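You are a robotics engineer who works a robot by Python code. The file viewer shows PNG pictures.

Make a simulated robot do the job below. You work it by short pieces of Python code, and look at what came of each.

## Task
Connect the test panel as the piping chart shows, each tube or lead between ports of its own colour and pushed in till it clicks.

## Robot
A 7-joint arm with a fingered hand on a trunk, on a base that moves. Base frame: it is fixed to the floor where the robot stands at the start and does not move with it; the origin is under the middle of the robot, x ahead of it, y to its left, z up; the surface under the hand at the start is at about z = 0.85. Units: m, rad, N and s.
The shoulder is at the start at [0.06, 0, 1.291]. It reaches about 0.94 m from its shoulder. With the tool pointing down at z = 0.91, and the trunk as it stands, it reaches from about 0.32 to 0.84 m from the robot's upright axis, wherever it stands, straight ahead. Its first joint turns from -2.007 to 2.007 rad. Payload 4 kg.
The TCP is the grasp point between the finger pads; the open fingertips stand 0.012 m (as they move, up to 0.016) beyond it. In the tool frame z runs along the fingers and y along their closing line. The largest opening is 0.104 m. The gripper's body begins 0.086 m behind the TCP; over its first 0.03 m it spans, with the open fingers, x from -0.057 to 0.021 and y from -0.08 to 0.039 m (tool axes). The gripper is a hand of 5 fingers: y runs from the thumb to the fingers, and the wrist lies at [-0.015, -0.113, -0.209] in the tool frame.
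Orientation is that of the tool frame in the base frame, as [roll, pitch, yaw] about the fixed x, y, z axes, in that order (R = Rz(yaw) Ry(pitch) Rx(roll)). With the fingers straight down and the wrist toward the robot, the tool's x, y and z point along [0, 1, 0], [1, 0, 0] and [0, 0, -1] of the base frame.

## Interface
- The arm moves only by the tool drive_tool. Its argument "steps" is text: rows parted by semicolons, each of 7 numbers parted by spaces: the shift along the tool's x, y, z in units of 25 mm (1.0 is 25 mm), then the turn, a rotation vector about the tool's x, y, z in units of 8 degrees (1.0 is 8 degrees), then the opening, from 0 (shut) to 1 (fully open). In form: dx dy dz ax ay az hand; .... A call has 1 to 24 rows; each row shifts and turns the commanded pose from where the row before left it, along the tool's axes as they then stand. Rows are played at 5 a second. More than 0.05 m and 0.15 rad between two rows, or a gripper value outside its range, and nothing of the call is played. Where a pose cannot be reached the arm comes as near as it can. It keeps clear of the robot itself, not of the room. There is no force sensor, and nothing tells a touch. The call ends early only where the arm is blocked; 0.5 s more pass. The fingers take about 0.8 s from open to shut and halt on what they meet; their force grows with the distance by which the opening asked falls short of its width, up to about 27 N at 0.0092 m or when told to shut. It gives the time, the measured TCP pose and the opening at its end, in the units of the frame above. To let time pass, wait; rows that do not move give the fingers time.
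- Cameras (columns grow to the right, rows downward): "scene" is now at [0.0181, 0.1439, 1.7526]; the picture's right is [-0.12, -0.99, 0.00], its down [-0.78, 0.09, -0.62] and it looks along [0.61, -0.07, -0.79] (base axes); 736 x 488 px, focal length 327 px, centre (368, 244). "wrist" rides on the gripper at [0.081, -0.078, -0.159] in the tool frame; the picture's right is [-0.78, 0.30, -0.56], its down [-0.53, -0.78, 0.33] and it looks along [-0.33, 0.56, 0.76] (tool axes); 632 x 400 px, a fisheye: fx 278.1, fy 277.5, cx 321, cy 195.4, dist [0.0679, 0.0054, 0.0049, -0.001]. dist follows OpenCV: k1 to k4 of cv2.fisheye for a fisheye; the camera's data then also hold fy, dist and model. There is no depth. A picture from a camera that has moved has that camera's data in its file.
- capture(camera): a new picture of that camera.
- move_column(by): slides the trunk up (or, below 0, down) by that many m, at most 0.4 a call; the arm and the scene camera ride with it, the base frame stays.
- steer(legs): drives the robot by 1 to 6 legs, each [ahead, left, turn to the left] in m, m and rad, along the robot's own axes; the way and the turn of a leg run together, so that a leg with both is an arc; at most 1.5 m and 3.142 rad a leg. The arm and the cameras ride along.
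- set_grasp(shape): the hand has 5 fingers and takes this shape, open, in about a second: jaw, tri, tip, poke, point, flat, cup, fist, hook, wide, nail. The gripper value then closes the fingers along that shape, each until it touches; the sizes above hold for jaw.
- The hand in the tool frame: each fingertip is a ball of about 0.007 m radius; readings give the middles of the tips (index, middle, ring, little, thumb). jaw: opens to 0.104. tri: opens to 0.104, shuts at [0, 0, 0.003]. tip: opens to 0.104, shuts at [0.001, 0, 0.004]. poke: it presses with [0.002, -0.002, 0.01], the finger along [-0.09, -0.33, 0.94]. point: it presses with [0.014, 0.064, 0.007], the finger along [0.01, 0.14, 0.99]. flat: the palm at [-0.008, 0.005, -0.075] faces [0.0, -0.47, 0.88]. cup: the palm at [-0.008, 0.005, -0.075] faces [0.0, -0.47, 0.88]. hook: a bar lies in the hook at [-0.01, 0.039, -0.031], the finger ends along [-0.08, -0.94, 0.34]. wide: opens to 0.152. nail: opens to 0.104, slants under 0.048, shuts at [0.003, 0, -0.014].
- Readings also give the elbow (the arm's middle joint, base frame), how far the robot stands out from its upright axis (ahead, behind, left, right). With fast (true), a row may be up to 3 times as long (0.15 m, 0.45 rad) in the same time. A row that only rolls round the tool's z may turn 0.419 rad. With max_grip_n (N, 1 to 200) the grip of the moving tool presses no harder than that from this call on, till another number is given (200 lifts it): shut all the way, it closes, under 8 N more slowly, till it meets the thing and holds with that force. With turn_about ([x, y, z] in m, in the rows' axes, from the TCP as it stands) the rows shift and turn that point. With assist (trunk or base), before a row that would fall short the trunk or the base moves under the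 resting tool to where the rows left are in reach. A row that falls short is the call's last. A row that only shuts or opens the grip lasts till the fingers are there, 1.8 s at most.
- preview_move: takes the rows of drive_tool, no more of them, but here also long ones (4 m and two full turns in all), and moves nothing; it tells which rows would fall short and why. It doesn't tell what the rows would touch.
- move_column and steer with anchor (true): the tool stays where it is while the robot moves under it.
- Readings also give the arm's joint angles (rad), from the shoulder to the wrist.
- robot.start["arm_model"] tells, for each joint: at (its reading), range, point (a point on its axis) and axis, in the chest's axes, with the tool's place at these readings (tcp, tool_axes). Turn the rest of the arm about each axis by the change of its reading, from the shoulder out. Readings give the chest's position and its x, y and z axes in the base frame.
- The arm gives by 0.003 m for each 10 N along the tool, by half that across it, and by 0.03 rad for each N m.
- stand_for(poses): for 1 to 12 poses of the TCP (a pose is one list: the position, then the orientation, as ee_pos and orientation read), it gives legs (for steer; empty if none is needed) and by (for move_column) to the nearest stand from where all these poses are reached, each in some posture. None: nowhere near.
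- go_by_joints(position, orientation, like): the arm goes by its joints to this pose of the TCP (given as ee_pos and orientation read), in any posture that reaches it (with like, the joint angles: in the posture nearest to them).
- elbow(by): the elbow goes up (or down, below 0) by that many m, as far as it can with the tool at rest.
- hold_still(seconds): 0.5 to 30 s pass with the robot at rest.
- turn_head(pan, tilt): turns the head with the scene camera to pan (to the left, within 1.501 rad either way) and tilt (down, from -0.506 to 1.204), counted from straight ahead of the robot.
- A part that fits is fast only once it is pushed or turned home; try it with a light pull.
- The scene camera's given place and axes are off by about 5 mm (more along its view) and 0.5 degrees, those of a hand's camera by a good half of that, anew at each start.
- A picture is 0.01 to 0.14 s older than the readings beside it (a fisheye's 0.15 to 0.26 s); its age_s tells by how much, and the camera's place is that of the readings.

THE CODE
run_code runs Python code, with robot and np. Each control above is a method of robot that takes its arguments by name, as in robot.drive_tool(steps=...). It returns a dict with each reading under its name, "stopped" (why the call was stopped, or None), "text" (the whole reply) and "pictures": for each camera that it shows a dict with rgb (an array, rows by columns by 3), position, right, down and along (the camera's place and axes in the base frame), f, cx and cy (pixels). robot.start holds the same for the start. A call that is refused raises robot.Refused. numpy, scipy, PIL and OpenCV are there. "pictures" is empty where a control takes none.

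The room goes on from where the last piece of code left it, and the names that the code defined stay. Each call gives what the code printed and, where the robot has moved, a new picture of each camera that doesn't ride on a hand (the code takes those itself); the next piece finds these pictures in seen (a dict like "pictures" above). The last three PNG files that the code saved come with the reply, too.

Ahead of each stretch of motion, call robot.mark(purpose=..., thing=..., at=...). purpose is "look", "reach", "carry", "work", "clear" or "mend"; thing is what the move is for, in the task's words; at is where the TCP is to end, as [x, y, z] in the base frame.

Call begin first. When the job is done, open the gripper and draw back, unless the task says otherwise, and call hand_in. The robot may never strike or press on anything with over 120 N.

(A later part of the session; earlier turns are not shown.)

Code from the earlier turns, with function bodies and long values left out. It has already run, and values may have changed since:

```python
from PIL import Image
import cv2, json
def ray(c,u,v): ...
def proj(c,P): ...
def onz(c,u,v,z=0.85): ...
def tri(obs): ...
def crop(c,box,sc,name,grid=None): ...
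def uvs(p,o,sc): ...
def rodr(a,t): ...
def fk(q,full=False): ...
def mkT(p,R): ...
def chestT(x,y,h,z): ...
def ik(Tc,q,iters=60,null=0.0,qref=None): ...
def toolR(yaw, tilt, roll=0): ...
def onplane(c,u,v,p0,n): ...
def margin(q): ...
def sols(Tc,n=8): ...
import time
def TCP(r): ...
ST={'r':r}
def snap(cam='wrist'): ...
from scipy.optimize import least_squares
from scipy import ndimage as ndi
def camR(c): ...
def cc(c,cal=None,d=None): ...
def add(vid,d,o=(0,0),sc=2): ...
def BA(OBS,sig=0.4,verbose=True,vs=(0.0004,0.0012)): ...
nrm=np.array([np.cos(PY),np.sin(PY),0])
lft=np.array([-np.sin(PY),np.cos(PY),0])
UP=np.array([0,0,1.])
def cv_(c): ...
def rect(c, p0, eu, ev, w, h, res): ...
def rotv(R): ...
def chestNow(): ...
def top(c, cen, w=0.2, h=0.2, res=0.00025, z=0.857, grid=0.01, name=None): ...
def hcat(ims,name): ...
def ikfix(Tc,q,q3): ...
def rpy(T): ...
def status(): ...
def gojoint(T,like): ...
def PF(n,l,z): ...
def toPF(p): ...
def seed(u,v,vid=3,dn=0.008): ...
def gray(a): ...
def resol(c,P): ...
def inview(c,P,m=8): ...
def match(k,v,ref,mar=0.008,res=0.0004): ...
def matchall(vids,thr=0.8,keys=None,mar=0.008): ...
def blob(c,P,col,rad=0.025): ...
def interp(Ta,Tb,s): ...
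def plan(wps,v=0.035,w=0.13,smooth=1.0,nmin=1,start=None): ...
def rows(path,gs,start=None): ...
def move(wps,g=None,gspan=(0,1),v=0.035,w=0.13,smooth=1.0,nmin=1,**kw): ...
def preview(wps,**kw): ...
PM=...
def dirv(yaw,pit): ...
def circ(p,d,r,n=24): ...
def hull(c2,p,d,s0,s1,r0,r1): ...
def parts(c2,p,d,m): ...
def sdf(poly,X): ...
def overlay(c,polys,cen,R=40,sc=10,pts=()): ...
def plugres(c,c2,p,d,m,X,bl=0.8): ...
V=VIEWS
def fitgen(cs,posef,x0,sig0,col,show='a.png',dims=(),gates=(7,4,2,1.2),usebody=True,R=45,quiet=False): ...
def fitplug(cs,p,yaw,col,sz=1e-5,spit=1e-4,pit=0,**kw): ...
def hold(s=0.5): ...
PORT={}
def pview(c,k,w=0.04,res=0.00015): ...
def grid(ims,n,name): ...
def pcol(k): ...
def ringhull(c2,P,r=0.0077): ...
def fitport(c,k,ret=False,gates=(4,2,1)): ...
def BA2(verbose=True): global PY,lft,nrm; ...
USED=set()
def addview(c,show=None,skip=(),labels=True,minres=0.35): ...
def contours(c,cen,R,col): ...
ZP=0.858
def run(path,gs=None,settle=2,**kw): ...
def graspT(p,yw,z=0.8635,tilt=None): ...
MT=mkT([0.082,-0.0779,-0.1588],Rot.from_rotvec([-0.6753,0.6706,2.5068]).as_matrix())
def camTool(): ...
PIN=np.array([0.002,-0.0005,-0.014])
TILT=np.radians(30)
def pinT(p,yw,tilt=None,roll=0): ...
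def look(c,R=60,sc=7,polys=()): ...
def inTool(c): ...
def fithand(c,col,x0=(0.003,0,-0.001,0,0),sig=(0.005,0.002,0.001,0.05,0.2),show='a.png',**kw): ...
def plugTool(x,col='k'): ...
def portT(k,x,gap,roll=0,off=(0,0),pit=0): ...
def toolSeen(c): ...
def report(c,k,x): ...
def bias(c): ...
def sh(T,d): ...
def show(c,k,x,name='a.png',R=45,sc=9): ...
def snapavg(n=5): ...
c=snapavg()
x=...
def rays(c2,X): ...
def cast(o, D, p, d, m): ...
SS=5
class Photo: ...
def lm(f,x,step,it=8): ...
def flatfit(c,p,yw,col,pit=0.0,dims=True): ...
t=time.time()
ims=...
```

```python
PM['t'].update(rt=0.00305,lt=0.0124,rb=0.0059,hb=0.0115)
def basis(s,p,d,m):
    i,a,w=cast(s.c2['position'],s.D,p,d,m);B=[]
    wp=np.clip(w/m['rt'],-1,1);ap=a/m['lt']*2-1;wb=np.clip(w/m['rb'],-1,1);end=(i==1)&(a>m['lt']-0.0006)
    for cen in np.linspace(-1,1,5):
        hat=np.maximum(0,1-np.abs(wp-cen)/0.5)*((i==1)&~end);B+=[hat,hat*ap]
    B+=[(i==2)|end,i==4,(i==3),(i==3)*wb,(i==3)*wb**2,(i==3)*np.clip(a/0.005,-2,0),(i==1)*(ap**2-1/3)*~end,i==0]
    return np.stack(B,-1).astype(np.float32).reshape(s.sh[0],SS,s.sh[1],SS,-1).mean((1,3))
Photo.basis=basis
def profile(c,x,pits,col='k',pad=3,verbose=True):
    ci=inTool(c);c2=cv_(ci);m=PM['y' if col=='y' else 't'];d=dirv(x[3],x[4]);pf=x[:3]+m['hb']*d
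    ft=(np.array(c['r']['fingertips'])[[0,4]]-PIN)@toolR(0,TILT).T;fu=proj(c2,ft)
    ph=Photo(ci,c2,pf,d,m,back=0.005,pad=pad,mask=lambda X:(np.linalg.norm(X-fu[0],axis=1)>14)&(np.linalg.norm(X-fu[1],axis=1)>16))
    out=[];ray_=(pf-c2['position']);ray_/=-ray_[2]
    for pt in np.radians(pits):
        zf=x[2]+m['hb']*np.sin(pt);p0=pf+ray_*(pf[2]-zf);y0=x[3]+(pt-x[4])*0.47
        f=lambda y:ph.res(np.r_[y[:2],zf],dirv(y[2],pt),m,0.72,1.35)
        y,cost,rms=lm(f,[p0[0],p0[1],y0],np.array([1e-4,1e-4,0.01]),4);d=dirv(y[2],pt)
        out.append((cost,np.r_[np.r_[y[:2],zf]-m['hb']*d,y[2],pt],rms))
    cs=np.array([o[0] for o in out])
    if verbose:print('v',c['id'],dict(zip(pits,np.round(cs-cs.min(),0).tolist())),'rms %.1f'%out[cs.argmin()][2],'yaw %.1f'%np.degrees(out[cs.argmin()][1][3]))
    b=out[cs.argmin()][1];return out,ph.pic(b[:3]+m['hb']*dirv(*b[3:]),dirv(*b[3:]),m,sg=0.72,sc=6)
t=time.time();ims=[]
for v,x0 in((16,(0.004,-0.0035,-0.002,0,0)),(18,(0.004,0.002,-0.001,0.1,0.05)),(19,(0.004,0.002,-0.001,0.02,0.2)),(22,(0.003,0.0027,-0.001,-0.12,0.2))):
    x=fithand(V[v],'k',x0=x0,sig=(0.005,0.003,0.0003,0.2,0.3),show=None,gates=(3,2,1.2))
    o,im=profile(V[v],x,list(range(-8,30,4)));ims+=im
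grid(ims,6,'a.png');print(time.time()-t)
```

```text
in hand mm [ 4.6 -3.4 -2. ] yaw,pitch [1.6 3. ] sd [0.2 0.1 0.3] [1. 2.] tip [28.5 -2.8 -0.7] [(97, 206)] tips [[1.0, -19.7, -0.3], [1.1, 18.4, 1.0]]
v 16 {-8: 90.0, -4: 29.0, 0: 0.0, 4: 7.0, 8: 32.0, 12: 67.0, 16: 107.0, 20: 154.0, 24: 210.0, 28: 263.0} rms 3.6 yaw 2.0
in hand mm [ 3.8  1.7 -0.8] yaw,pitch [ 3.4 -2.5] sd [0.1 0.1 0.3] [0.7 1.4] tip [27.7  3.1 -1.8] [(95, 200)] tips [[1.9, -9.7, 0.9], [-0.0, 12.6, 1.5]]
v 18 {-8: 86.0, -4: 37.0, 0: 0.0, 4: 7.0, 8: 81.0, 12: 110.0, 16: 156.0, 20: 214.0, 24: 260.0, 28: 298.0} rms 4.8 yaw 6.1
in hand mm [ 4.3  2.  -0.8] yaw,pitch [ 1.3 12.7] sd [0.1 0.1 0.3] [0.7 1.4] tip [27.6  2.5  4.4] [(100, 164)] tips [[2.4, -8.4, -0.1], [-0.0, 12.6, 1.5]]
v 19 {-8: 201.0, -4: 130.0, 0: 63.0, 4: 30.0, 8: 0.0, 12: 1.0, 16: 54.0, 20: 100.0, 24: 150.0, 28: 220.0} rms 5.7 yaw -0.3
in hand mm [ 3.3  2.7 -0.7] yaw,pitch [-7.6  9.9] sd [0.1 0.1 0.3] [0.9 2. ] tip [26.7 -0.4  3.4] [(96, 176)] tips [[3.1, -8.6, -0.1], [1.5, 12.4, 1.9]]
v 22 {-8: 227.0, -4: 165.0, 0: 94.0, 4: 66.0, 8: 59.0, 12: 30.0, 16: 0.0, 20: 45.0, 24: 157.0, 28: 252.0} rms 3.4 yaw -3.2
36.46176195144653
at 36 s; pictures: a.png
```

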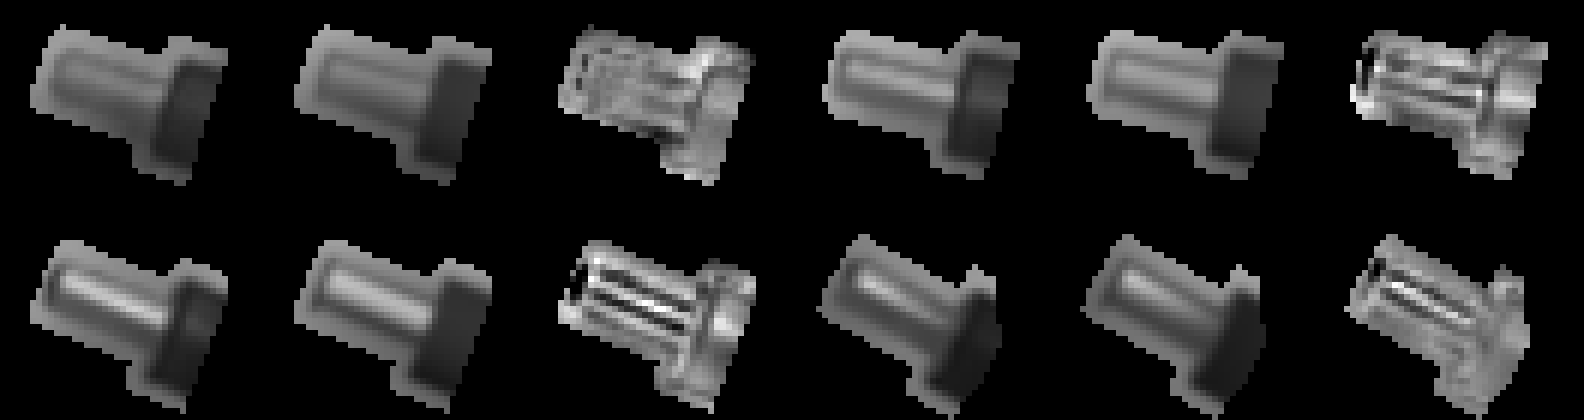

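```python
def basis(s,p,d,m):
    i,a,w=cast(s.c2['position'],s.D,p,d,m);B=[]
    wp=np.clip(w/m['rt'],-1,1);ap=a/m['lt']*2-1;wb=np.clip(w/m['rb'],-1,1);end=(i==1)&(a>m['lt']-0.0006);side=(i==1)&~end;en=(i==2)|end
    for cen in np.linspace(-1,1,5):
        hat=np.maximum(0,1-np.abs(wp-cen)/0.5)*side;B+=[hat,hat*ap]
    B+=[en,i==4,(i==3),(i==3)*wb,(i==3)*wb**2,(i==3)*np.clip(a/0.005,-2,0),side*(ap**2-1/3),en*(wp**2-0.33),(i==3)*wb**3]
    for cen in(-0.75,-0.25,0.25,0.75):B.append(np.maximum(0,1-np.abs(wp-cen)/0.25)*side)
    B.append(i==0)
    return np.stack(B,-1).astype(np.float32).reshape(s.sh[0],SS,s.sh[1],SS,-1).mean((1,3))
Photo.basis=basis
NUT=dict(R=0.0095,t=0.0035,r=0.0077,h=0.0005)
def portpolys(c2,P,N=NUT):
    an=np.radians(90+60*np.arange(6));hx=np.cos(an)[:,None]*lft+np.sin(an)[:,None]*UP
    f=P+N['h']*nrm+N['R']*hx;b=f+N['t']*nrm;out=[]
    for i in range(6):
        j=(i+1)%6
        out.append(proj(c2,np.array([f[i],f[j],b[j],b[i]])) if (c2['position']-f[i])@(hx[i]+hx[j])>0 else None)
    fr=(c2['position']-P)@nrm<0
    out.append(proj(c2,f) if fr else None);out.append(hull(c2,P,nrm,-N['h'],N['h'],N['r'],N['r']))
    out.append(proj(c2,circ(P-N['h']*nrm,nrm,0.0036)) if fr else None)
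    if not fr: out=[out[7]]+out[:6]
    return [o for o in out if o is not None]
def fitport2(c,k,mask=None,N=NUT,search=4,pic=False):
    c2=cv_(c);pol=portpolys(c2,PORT[k],N);al=np.vstack(pol);lo=(al.min(0)-search-7).astype(int);hi=(al.max(0)+search+8).astype(int);S=8
    if (lo<-6).any() or hi[0]>638 or hi[1]>406:return None
    I=np.array(Image.fromarray(c['rgb']).crop((*lo,*hi))).astype(np.float32);h,w=I.shape[:2]
    idm=np.zeros((h*S,w*S),np.uint8)
    for i,P in enumerate(pol):cv2.fillConvexPoly(idm,np.round(((P-lo+.5)*S-.5)*16).astype(np.int32),i+1,shift=4)
    Bm=np.stack([cv2.GaussianBlur((idm==i).astype(np.float32),(0,0),0.8*S,borderType=cv2.BORDER_REPLICATE) for i in range(len(pol)+1)],-1)
    X=np.stack(np.meshgrid(np.arange(w),np.arange(h)),-1).reshape(-1,2).astype(float);H_=al[cv2.convexHull(al.astype(np.float32),returnPoints=False)[:,0]]-lo
    valid=(I.reshape(-1,3).sum(1)>3)
    if mask is not None:valid&=mask(X+lo)
    def cost(s,k_):
        Xk=X[k_];q=((Xk-s+.5)*S-.5).astype(np.float32);A=cv2.remap(Bm[...,:4],q[:,:1],q[:,1:],cv2.INTER_LINEAR,borderMode=cv2.BORDER_REPLICATE)[:,0]
        if Bm.shape[2]>4:A=np.c_[A,cv2.remap(np.ascontiguousarray(Bm[...,4:8]),q[:,:1],q[:,1:],cv2.INTER_LINEAR,borderMode=cv2.BORDER_REPLICATE).reshape(len(q),-1)]
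        g=(Xk-Xk.mean(0))/10;A=np.c_[A,A[:,:1]*np.c_[g,g**2,g[:,0]*g[:,1]]];T=I.reshape(-1,3)[k_]
        r=T-A@np.linalg.lstsq(A,T,rcond=1e-4)[0];return np.mean(np.log1p((r/8)**2)),np.sqrt(np.mean(r**2))
    k_=valid&(sdf(H_,X)<search)
    if k_.sum()<60:return None
    g=np.arange(-search,search+.1,1.);best=min(((cost(np.array([a,b]),k_)[0],a,b) for a in g for b in g));s=np.array(best[1:])
    from scipy.optimize import minimize
    k_=valid&(sdf(H_+s,X)<2.5)
    if k_.sum()<50:return None
    s=minimize(lambda s:cost(s,k_)[0],s,method='Nelder-Mead',options=dict(xatol=0.03,fatol=1e-4,initial_simplex=s+np.array([[0,0],[.5,0],[0,.5]]))).x
    u=proj(c2,PORT[k])+s
    return u,s,cost(s,k_),[P+s for P in pol]
for v,k in((9,'PUSHa'),(6,'4A'),(6,'4B'),(19,'1B'),(19,'1A')):
    print(v,k,np.round(fitport2(V[v],k)[1],2),[(R,t_,round(fitport2(V[v],k,N=dict(NUT,R=R,t=t_),search=2)[2][0],3)) for R in(0.009,0.0095) for t_ in(0.003,0.004,0.005)])
ims=[]
for v,k in((9,'PUSHa'),(6,'4B'),(19,'1B'),(19,'1A'),(22,'1A'),(22,'1B')):
    r=fitport2(V[v],k);ims.append(overlay(V[v],r[3],r[0],26,10))
grid(ims,3,'a.png')
```

```text
9 PUSHa [0.37 0.36] [(0.009, 0.003, np.float64(1.007)), (0.009, 0.004, np.float64(1.099)), (0.009, 0.005, np.float64(1.069)), (0.0095, 0.003, np.float64(0.97)), (0.0095, 0.004, np.float64(1.029)), (0.0095, 0.005, np.float64(1.036))]
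6 4A [0.4  0.12] [(0.009, 0.003, np.float64(0.703)), (0.009, 0.004, np.float64(0.807)), (0.009, 0.005, np.float64(0.851)), (0.0095, 0.003, np.float64(0.734)), (0.0095, 0.004, np.float64(0.774)), (0.0095, 0.005, np.float64(0.766))]
6 4B [-0.18 -0.1 ] [(0.009, 0.003, np.float64(0.97)), (0.009, 0.004, np.float64(0.981)), (0.009, 0.005, np.float64(0.959)), (0.0095, 0.003, np.float64(0.906)), (0.0095, 0.004, np.float64(0.895)), (0.0095, 0.005, np.float64(0.87))]
19 1B [-0.56 -0.33] [(0.009, 0.003, np.float64(0.8)), (0.009, 0.004, np.float64(0.774)), (0.009, 0.005, np.float64(0.818)), (0.0095, 0.003, np.float64(0.794)), (0.0095, 0.004, np.float64(0.749)), (0.0095, 0.005, np.float64(0.772))]
19 1A [-2.19  0.27] [(0.009, 0.003, np.float64(1.12)), (0.009, 0.004, np.float64(0.987)), (0.009, 0.005, np.float64(1.009)), (0.0095, 0.003, np.float64(1.117)), (0.0095, 0.004, np.float64(1.016)), (0.0095, 0.005, np.float64(1.011))]
at 36 s; pictures: a.png
```

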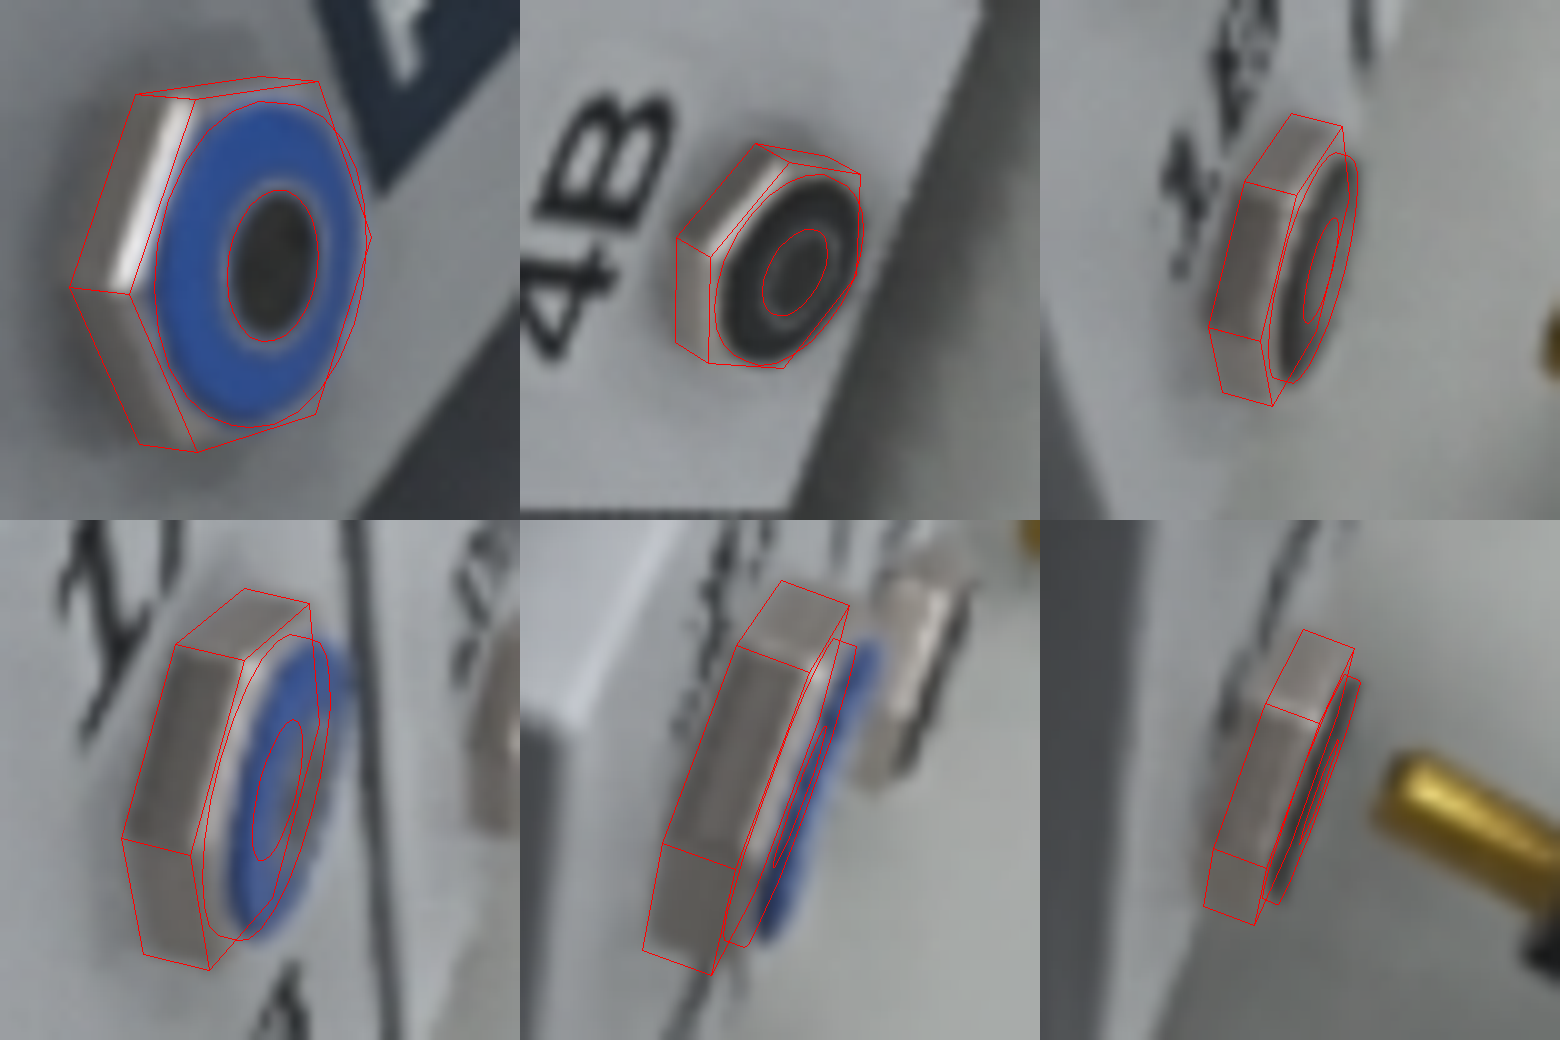

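```python
from scipy.optimize import minimize
NUT=dict(R=0.0095,t=0.0033,r=0.0077,h=0.0004,ch=0.0009,Rc=0.0088)
def portpolys(c2,P,N=NUT,hole=0.0036):
    an=np.radians(90+60*np.arange(6));hx=np.cos(an)[:,None]*lft+np.sin(an)[:,None]*UP
    e=P+N['h']*nrm+N['Rc']*hx;f=P+(N['h']+N['ch'])*nrm+N['R']*hx;b=f+N['t']*nrm;out=[]
    fr=(c2['position']-P)@nrm<0;ring=hull(c2,P,nrm,-N['h'],N['h'],N['r'],N['r'])
    if not fr:out.append(ring)
    for i in range(6):
        j=(i+1)%6;v=c2['position']-f[i];nn=(hx[i]+hx[j])/1.732
        if v@(nn*N['ch']-nrm*(N['R']-N['Rc'])*0.866)>0:out.append(proj(c2,np.array([f[i],f[j],e[j],e[i]])))
        if v@nn>0:out.append(proj(c2,np.array([f[i],f[j],b[j],b[i]])))
    if fr:out+=[proj(c2,e),ring,proj(c2,circ(P-N['h']*nrm,nrm,hole))]
    return out
def fitport2(c,k,mask=None,N=NUT,search=4):
    c2=cv_(c);pol=portpolys(c2,PORT[k],N,0.0048 if pcol(k)=='y' else 0.0036);al=np.vstack(pol);lo=(al.min(0)-search-7).astype(int);hi=(al.max(0)+search+8).astype(int);S=8
    if (lo<-10).any() or hi[0]>642 or hi[1]>410:return None
    I=np.array(Image.fromarray(c['rgb']).crop((*lo,*hi))).astype(np.float32);h,w=I.shape[:2]
    idm=np.zeros((h*S,w*S),np.uint8)
    for i,P in enumerate(pol):cv2.fillConvexPoly(idm,np.round(((P-lo+.5)*S-.5)*16).astype(np.int32),i+1,shift=4)
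    Bm=[cv2.GaussianBlur((idm==i).astype(np.float32),(0,0),0.75*S,borderType=cv2.BORDER_REPLICATE) for i in range(len(pol)+1)]
    X=np.stack(np.meshgrid(np.arange(w),np.arange(h)),-1).reshape(-1,2).astype(float);H_=al[cv2.convexHull(al.astype(np.float32),returnPoints=False)[:,0]]-lo
    valid=(I.reshape(-1,3).sum(1)>3)
    if mask is not None:valid&=mask(X+lo)
    def cost(s,k_):
        Xk=X[k_];q=((Xk-s+.5)*S-.5).astype(np.float32);qx,qy=q[:,:1].copy(),q[:,1:].copy()
        A=np.hstack([cv2.remap(b,qx,qy,cv2.INTER_LINEAR,borderMode=cv2.BORDER_REPLICATE) for b in Bm]).astype(float)
        g=(Xk-Xk.mean(0))/10;A=np.c_[A,A[:,:1]*np.c_[g,g**2,g[:,0]*g[:,1]]];T=I.reshape(-1,3)[k_]-100
        r=T-A@np.linalg.solve(A.T@A+0.05*np.eye(A.shape[1]),A.T@T);return np.mean(np.log1p((r/10)**2)),np.sqrt(np.mean(r**2))
    k_=valid&(sdf(H_,X)<search)
    if k_.sum()<60:return None
    g=np.arange(-search,search+.1,1.);best=min(((cost(np.array([a,b]),k_)[0],a,b) for a in g for b in g));s=np.array(best[1:])
    k_=valid&(sdf(H_+s,X)<2.5)
    if k_.sum()<50:return None
    s=minimize(lambda s:cost(s,k_)[0],s,method='Nelder-Mead',options=dict(xatol=0.03,fatol=1e-4,initial_simplex=s+np.array([[0,0],[.5,0],[0,.5]]))).x
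    return proj(c2,PORT[k])+s,s,cost(s,k_),[P+s for P in pol]
ims=[]
for v,k in((9,'PUSHa'),(6,'4B'),(19,'1B'),(19,'1A'),(22,'1A'),(22,'1B')):
    r=fitport2(V[v],k);ims.append(overlay(V[v],r[3],r[0],26,10));print(v,k,r[1],r[2])
grid(ims,3,'a.png')
```

```text
9 PUSHa [-0.3012  0.2043] (np.float64(0.4051267117798532), np.float64(9.718131366784338))
6 4B [-0.0775 -0.1085] (np.float64(0.3613074737012038), np.float64(7.97840116407628))
19 1B [-0.3507 -0.0921] (np.float64(0.3329072483253555), np.float64(7.481726592402169))
19 1A [-0.7862  0.3931] (np.float64(0.4597648384015172), np.float64(10.200997842942403))
22 1A [-2.4109 -2.0436] (np.float64(0.5629397121140335), np.float64(11.321934124275376))
22 1B [-1.487  -1.9206] (np.float64(0.3788257230677486), np.float64(8.48767666835385))
at 36 s; pictures: a.png
```

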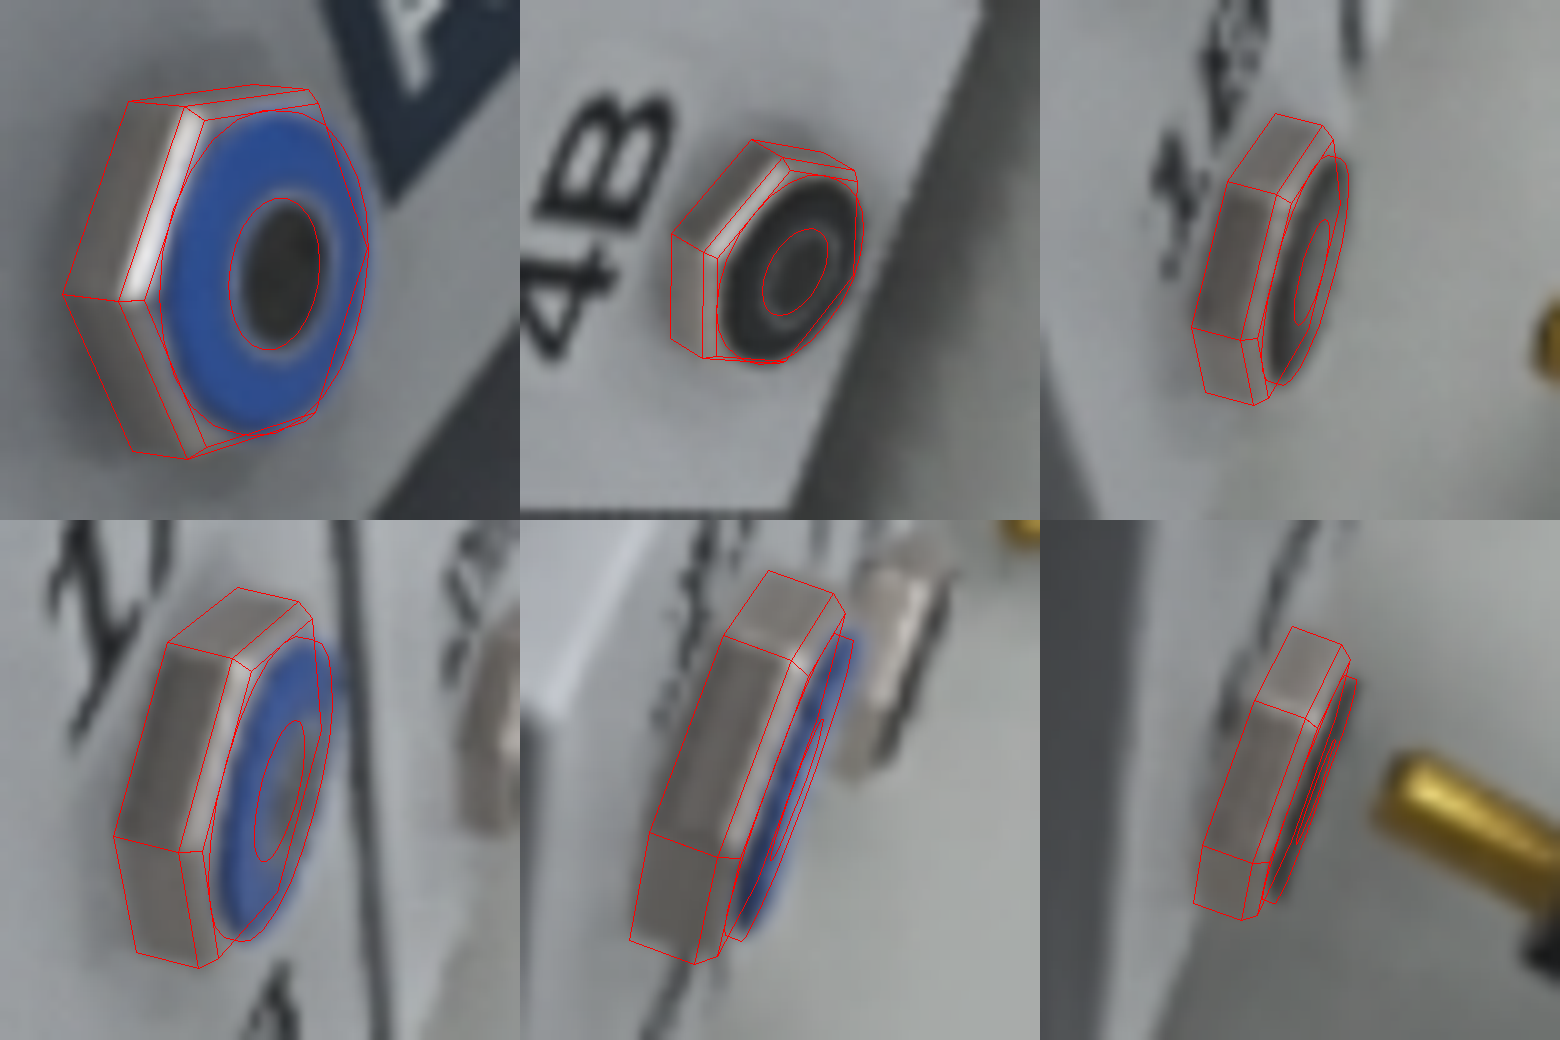

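```python
def handmask(c,H=None,col='k'):
    ct=camTool();ft=np.array(c['r']['fingertips']);u=proj(ct,ft[[0,4]])
    poly=np.array([[632,400],[632,130],[385,135],[345,150],[312,195],[295,235],[290,300],[330,335],[450,400]],float)
    hp=poly[cv2.convexHull(poly.astype(np.float32),returnPoints=False)[:,0]];hs=[]
    if H is not None:hs=parts(cv_(inTool(c)),H[:3],dirv(H[3],H[4]),PM['y' if col=='y' else 't'])
    def m(X):
        k=sdf(hp,X)>0
        for h in hs:k&=sdf(h,X)>2.0
        return k
    return m
def localize(c,H=None,col='k',skip=(),verbose=True,only=None,store=True):
    c.pop('d',None);mk=handmask(c,H,col);ob=[]
    for k in PORT:
        if k in USED or k in skip or (only and k not in only) or not inview(c,PORT[k],6) or np.linalg.norm(PORT[k]-c['position'])>0.27:continue
        if not mk(proj(cv_(c),PORT[k])[None])[0] and H is None:continue
        v=cv_(c)['position']-PORT[k]
        if abs(v@nrm)<0.12*np.linalg.norm(v) and not(only and k in only):continue
        r=fitport2(c,k,mk)
        if r and r[2][0]<0.75:ob.append((k,r[0],r[3],r[2][0]))
    Tr=TCP(c['r'])@MT;d0=np.r_[c['R0'].T@(Tr[:3,3]-c['position']),rotv(c['R0'].T@Tr[:3,:3])]/2
    if ob:
        P=np.array([PORT[o[0]] for o in ob]);U=np.array([o[1] for o in ob])
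        def f(d):
            r=(proj(cc(c,d=d*1e-3),P).reshape(-1,2)-U).ravel()/0.35;return np.r_[np.sign(r)*np.sqrt(4*np.log1p(r**2/4)),(d[:3]-d0[:3]*1e3)/0.7,(d[3:]-d0[3:]*1e3)/2.5]
        c['d']=least_squares(f,d0*1e3).x*1e-3
    else:c['d']=d0
    c['ob']=ob
    if verbose:print('loc',np.round(c['d']*1000,1),{o[0]:np.round(proj(cv_(c),PORT[o[0]])-o[1],1).tolist() for o in ob})
    return ob
def above(k): return [j for j in PORT if j!=k and abs((PORT[j]-PORT[k])@lft)<0.03 and 0<PORT[j][2]-PORT[k][2]<0.09]
def besthand(c,col,x,span=(-6,-3,0,3,6)):
    for _ in range(3):
        pits=[round(np.degrees(x[4]))+s for s in span];o,im=profile(c,x,pits,col,verbose=False);cs=np.array([a[0] for a in o]);i=cs.argmin();x=o[i][1]
        if 0<i<len(o)-1:break
    w=np.exp(-(cs-cs.min())/12);x=(np.array([a[1] for a in o])*w[:,None]).sum(0)/w.sum()
    print('photo',dict(zip(pits,np.round(cs-cs.min()).tolist())),'-> mm',np.round(x[:3]*1000,1),'yaw,pitch',np.round(np.degrees(x[3:]),1));return x
c=V[22]
x=fithand(c,'k',x0=(0.003,0.0027,-0.001,-0.12,0.2),sig=(0.005,0.003,0.0003,0.2,0.3),show=None,gates=(3,2,1.2));H=besthand(c,'k',x)
localize(c,H,only=['1B','1A']);e=report(c,'1B',H)
c=V[20];x=fithand(c,'k',x0=(0.004,0.0015,-0.001,0.2,0.28),sig=(0.005,0.003,0.0003,0.2,0.3),show=None,gates=(3,2,1.2));localize(c,x,only=['1B','1A']);report(c,'1B',x);show(c,'1B',x)
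c=V[19];x=besthand(c,'k',np.array([0.0043,0.002,-0.0008,0.02,0.2]))
report(V[20],'1B',x)
```

```text
in hand mm [ 3.3  2.7 -0.7] yaw,pitch [-7.6  9.9] sd [0.1 0.1 0.3] [0.9 2. ] tip [26.7 -0.4  3.4] [(96, 176)] tips [[3.1, -8.6, -0.1], [1.5, 12.4, 1.9]]
photo {10: 59.0, 13: 37.0, 16: 0.0, 19: 18.0, 22: 71.0} -> mm [ 3.8  2.4 -0.7] yaw,pitch [-2.7 16.4]
loc [ 0.8  0.4  0.3 -3.8  1.7 -0.2] {'1A': [0.3, 0.0], '1B': [-0.2, 0.2]}
tip rel. port (n,l,z) mm [-4.5 -1.3  1.5] dir yaw,pitch [-4.6  8.3] seen-cmd [ 0.4  0.9 -0.2] [ 0.2   0.08 -0.1 ]
in hand mm [ 3.7  1.6 -1. ] yaw,pitch [10.4 14. ] sd [0.1 0.1 0.3] [0.8 1.5] tip [26.5  5.8  4.7] [(97, 182)] tips [[3.8, -8.3, 0.9], [-1.0, 11.5, -0.5]]
loc [ 1.1 -0.5  0.9 -1.   1.8  0.7] {'1A': [0.4, -0.0], '1B': [-0.2, -0.0]}
tip rel. port (n,l,z) mm [-0.7  1.7  1. ] dir yaw,pitch [8.  5.9] seen-cmd [ 4.4 -0.5  0.5] [-0.    0.13 -0.22]
photo {5: 66.0, 8: 22.0, 11: 7.0, 14: 0.0, 17: 41.0} -> mm [ 5.   2.1 -0.8] yaw,pitch [ 1.6 12.5]
tip rel. port (n,l,z) mm [ 0.9 -1.4  0.4] dir yaw,pitch [-0.5  4.4] seen-cmd [ 4.4 -0.5  0.5] [-0.    0.13 -0.22]
at 36 s; pictures: a.png
```

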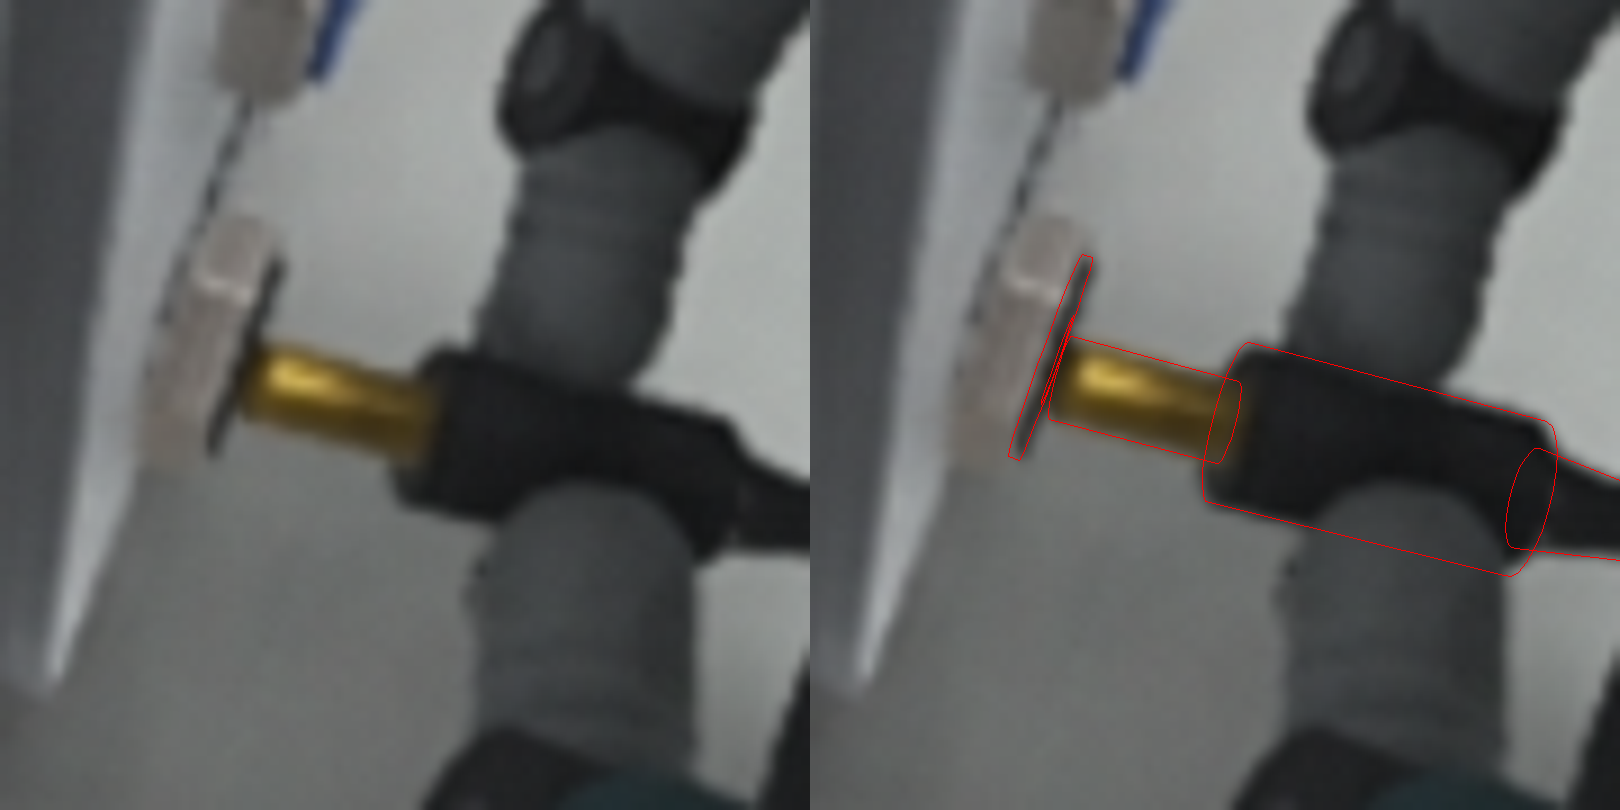

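```python
def aim(c,k,H,gap,pit=0,roll=0,off=(0,0),gain=1.0):
    T=portT(k,H,gap,roll,off,pit);S=toolSeen(c);tip,_=plugTool(H,pcol(k));C_=c['cmd']
    b=(S[:3,:3]@tip+S[:3,3])-(C_[:3,:3]@tip+C_[:3,3]);b-=nrm*(b@nrm)
    return sh(T,-gain*b-0*nrm)
_snap0=snap
def snap(cam='wrist'):
    c=_snap0(cam);c['cmd']=ST['cmd'].copy();return c
V[22]['cmd']=ST['cmd'].copy()
def snapavg(n=4):
    c=snap();a=[c['rgb'].astype(np.float32)]+[robot.capture(camera='wrist')['pictures']['wrist']['rgb'].astype(np.float32) for i in range(n-1)]
    c['rgb']=np.clip(np.mean(a,0)+.5,0,255).astype(np.uint8);return c
def measure(k,H,photo=True,name='a.png',zs=0.0003):
    c=snapavg();col=pcol(k)
    x=fithand(c,col,x0=(H[0],H[1],-0.0008 if col!='y' else H[2],H[3],H[4]),sig=(0.005,0.003,zs,0.2,0.15 if photo else 0.02),show=None,gates=(6,3,2,1.2))
    if photo:x=besthand(c,col,x)
    localize(c,x,col,only=[k]+above(k));e=report(c,k,x);show(c,k,x,name);return c,x,e
T1=aim(V[22],'1B',H,0.001,pit=np.radians(4))
robot.mark(purpose='work',thing='black tube plug into 1B',at=T1[:3,3].tolist())
move([T1],v=0.003,w=0.04)
c,H,e=measure('1B',H)
```

```text
t 37.0 tcp [0.7991 0.1538 0.905 ] err mm [-0.1  0.1 -0.3] deg [-0.12 -0.01 -0.1 ] open 0.005 q [ 0.05  1.1   0.29  1.31  1.91 -1.   -0.51] stopped None
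in hand mm [ 3.5  2.8 -0.7] yaw,pitch [-8.1  8.9] sd [0.1 0.1 0.3] [0.9 2. ] tip [26.9 -0.5  3. ] [(94, 215)] tips [[3.1, -8.6, -0.1], [1.5, 12.4, 1.9]]
photo {9: 46.0, 12: 29.0, 15: 5.0, 18: 0.0, 21: 37.0} -> mm [ 3.7  2.7 -0.7] yaw,pitch [-3.1 16.6]
loc [ 0.8  1.2  0.3 -0.8  0.6  1.7] {'1A': [0.4, 0.4], '1B': [-0.5, -0.3]}
tip rel. port (n,l,z) mm [-2.  -0.2 -0.2] dir yaw,pitch [-0.5  4.3] seen-cmd [-0.9  0.6 -0.6] [-0.06 -0.03 -0.11]
at 37 s; pictures: scene, a.png
```

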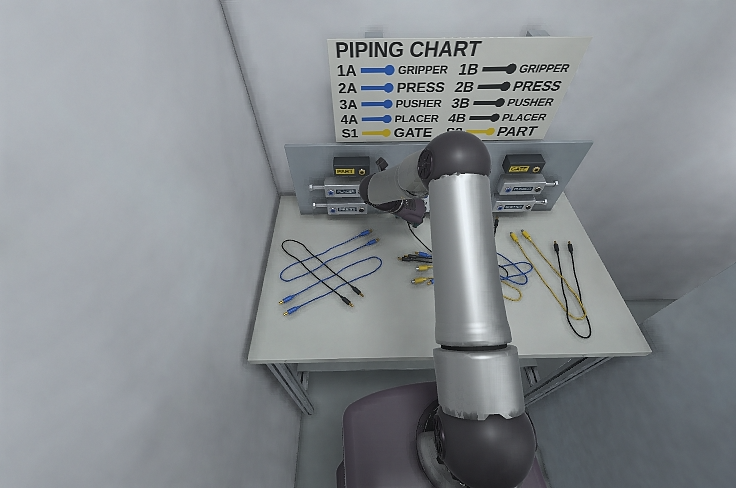

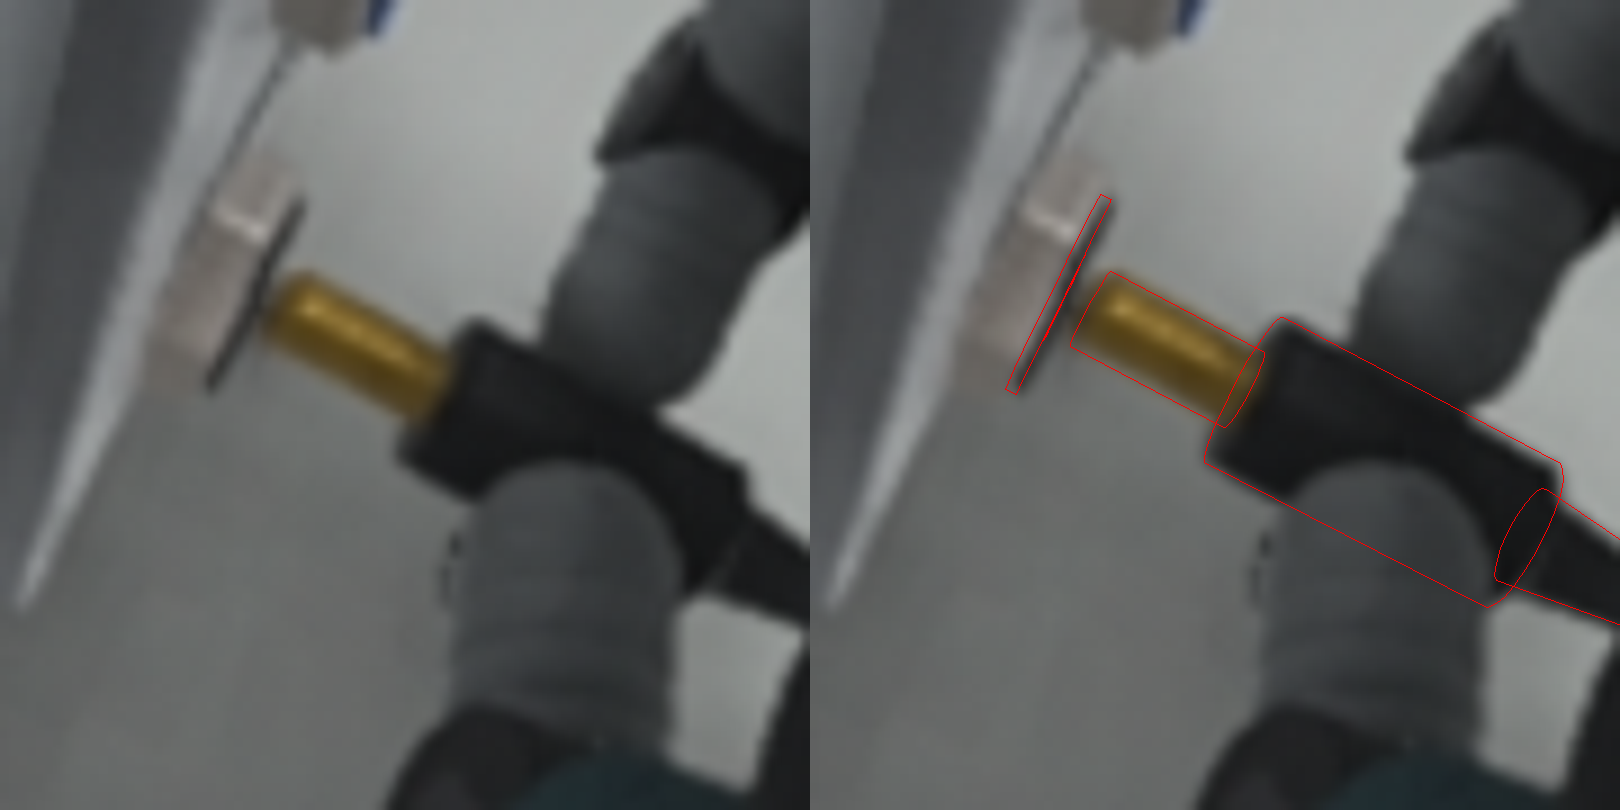

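```python
move([sh(ST['cmd'],0.0045*nrm)],v=0.002)
c,H2,e=measure('1B',H,photo=False)
```

```text
t 38.8 tcp [0.8037 0.1525 0.9043] err mm [-0.  -0.8 -1. ] deg [-0.12 -0.01 -0.16] open 0.005 q [ 0.05  1.11  0.29  1.28  1.91 -1.   -0.52] stopped None
in hand mm [ 3.   2.6 -0.8] yaw,pitch [ 1.1 16.3] sd [0.1 0.1 0.3] [0.5 0.9] tip [26.   3.1  5.9] [(66, 181)] tips [[0.6, -8.5, -0.5], [0.8, 12.2, 1.0]]
loc [0.8 0.3 0.8 0.9 0.8 1.4] {'1A': [0.2, 0.2], '1B': [-0.2, -0.3]}
tip rel. port (n,l,z) mm [ 2.1 -0.1 -0.1] dir yaw,pitch [3.6 3.9] seen-cmd [-0.6 -0.9 -0.4] [-0.15  0.02 -0.17]
at 39 s; pictures: scene, a.png
```

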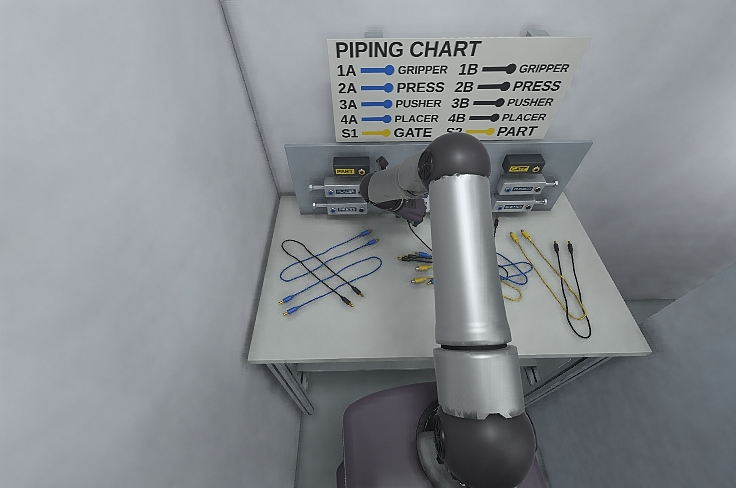

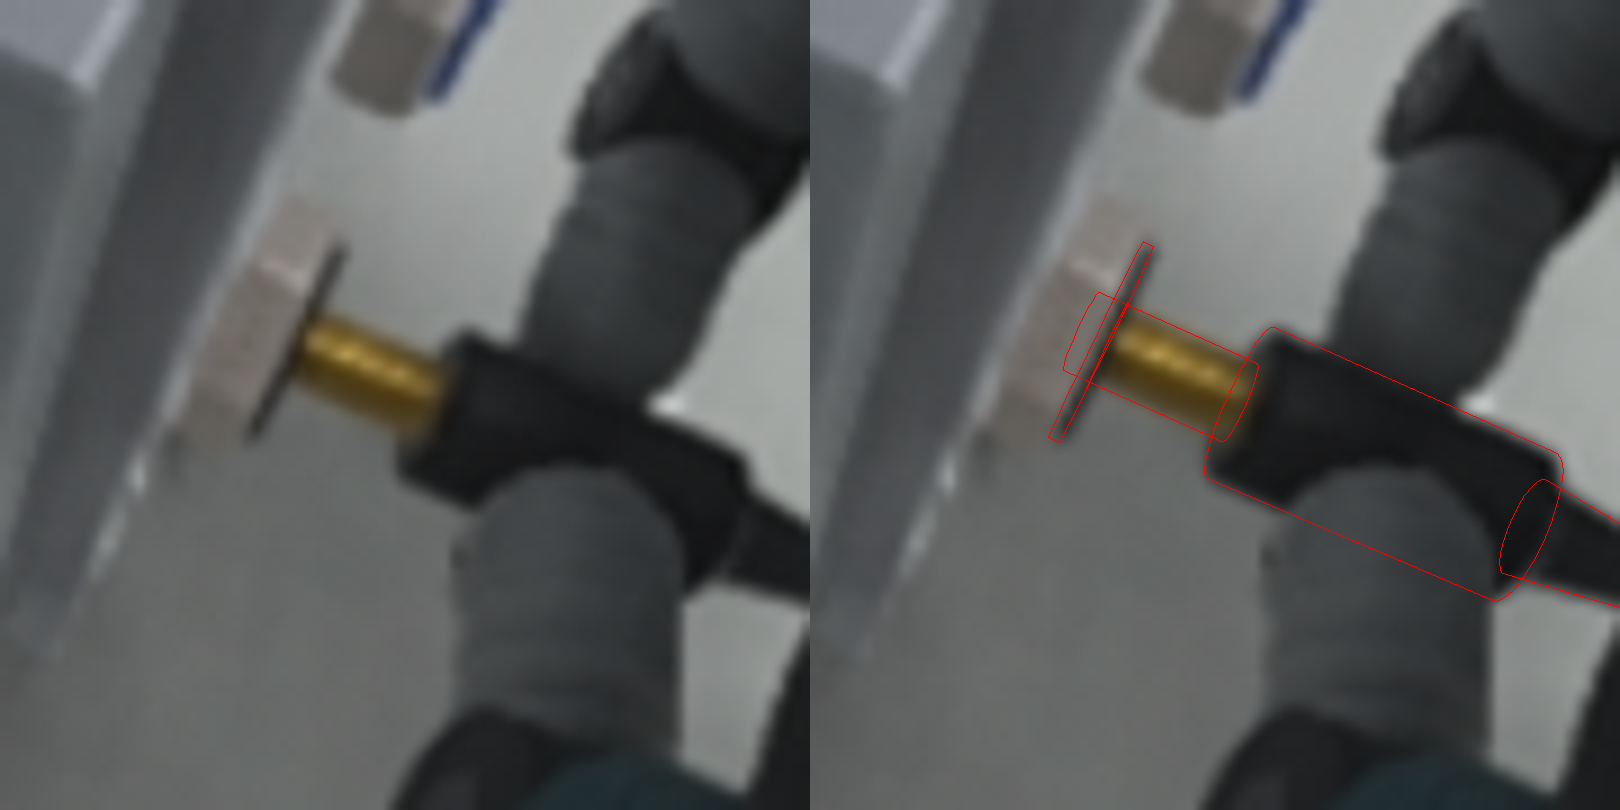

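```python
move([sh(ST['cmd'],0.006*nrm+0.0014*lft+0.0015*UP)],v=0.002)
c,H2,e=measure('1B',H2,photo=False)
```

```text
t 40.3 tcp [0.8086 0.1536 0.9055] err mm [-1.2 -0.6 -1.3] deg [-0.11  0.17 -0.1 ] open 0.0049 q [ 0.05  1.12  0.29  1.26  1.92 -1.01 -0.54] stopped None
in hand mm [ 1.4  2.7 -0.7] yaw,pitch [-2.8 15.5] sd [0.1 0.1 0.3] [0.6 0.9] tip [24.4  1.6  5.6] [(45, 183)] tips [[2.4, -7.7, 0.2], [-0.4, 11.3, 1.1]]
loc [ 1.2 -0.   0.3  0.   0.9  0.3] {'1A': [0.3, 0.2], '1B': [-0.3, -2.8]}
tip rel. port (n,l,z) mm [5.3 0.2 0.7] dir yaw,pitch [-0.2  3. ] seen-cmd [-1.9 -0.5 -1.1] [-0.14  0.16 -0.16]
at 40 s; pictures: scene, a.png
```

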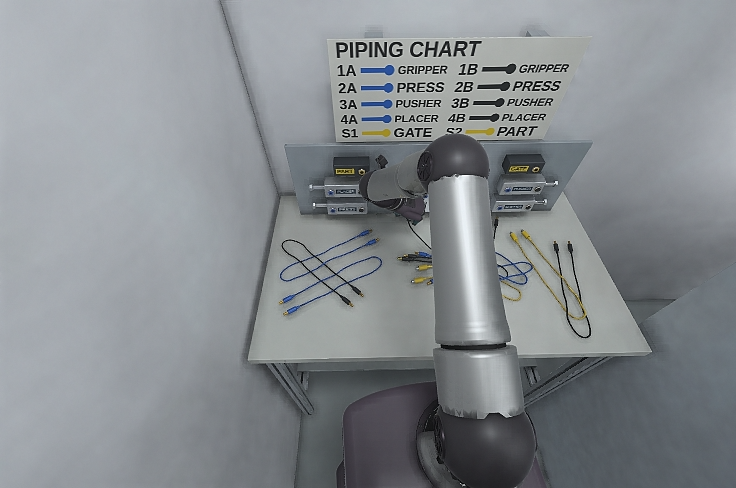

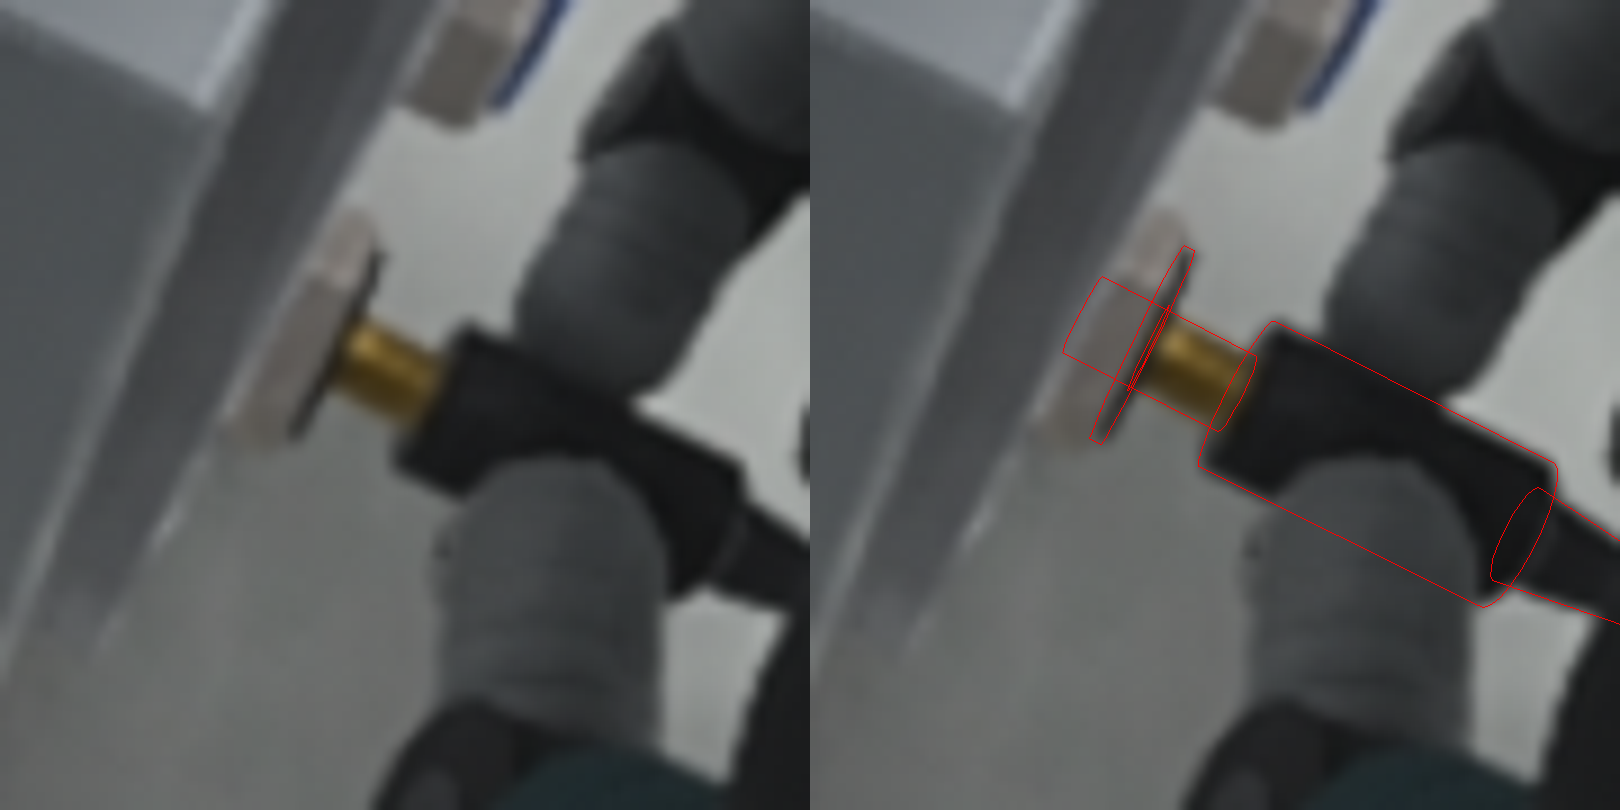

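```python
T1=sh(ST['cmd'],0.008*nrm+0.0007*UP)
run([ST['cmd']]+plan([T1],v=0.002),max_grip_n=200)
c,H2,e=measure('1B',H2,photo=False)
```

```text
t 42.2 tcp [0.8152 0.1527 0.9064] err mm [-2.6 -0.8 -1.1] deg [ 0.01  0.33 -0.13] open 0.0049 q [ 0.05  1.14  0.3   1.22  1.92 -1.02 -0.56] stopped None
in hand mm [-0.2  2.  -0.8] yaw,pitch [-1.8 15.5] sd [0.1 0.2 0.3] [0.7 1. ] tip [22.8  1.3  5.6] [(0, 164)] tips [[2.4, -7.7, 0.2], [-0.4, 11.3, 1.1]]
loc [ 0.2 -0.9 -0.1 -1.3  0.8 -1.3] {}
tip rel. port (n,l,z) mm [11.3 -0.2  1.1] dir yaw,pitch [0.8 2.9] seen-cmd [-2.4 -0.5 -1.7] [-0.05  0.23 -0.14]
at 42 s; pictures: scene, a.png
```

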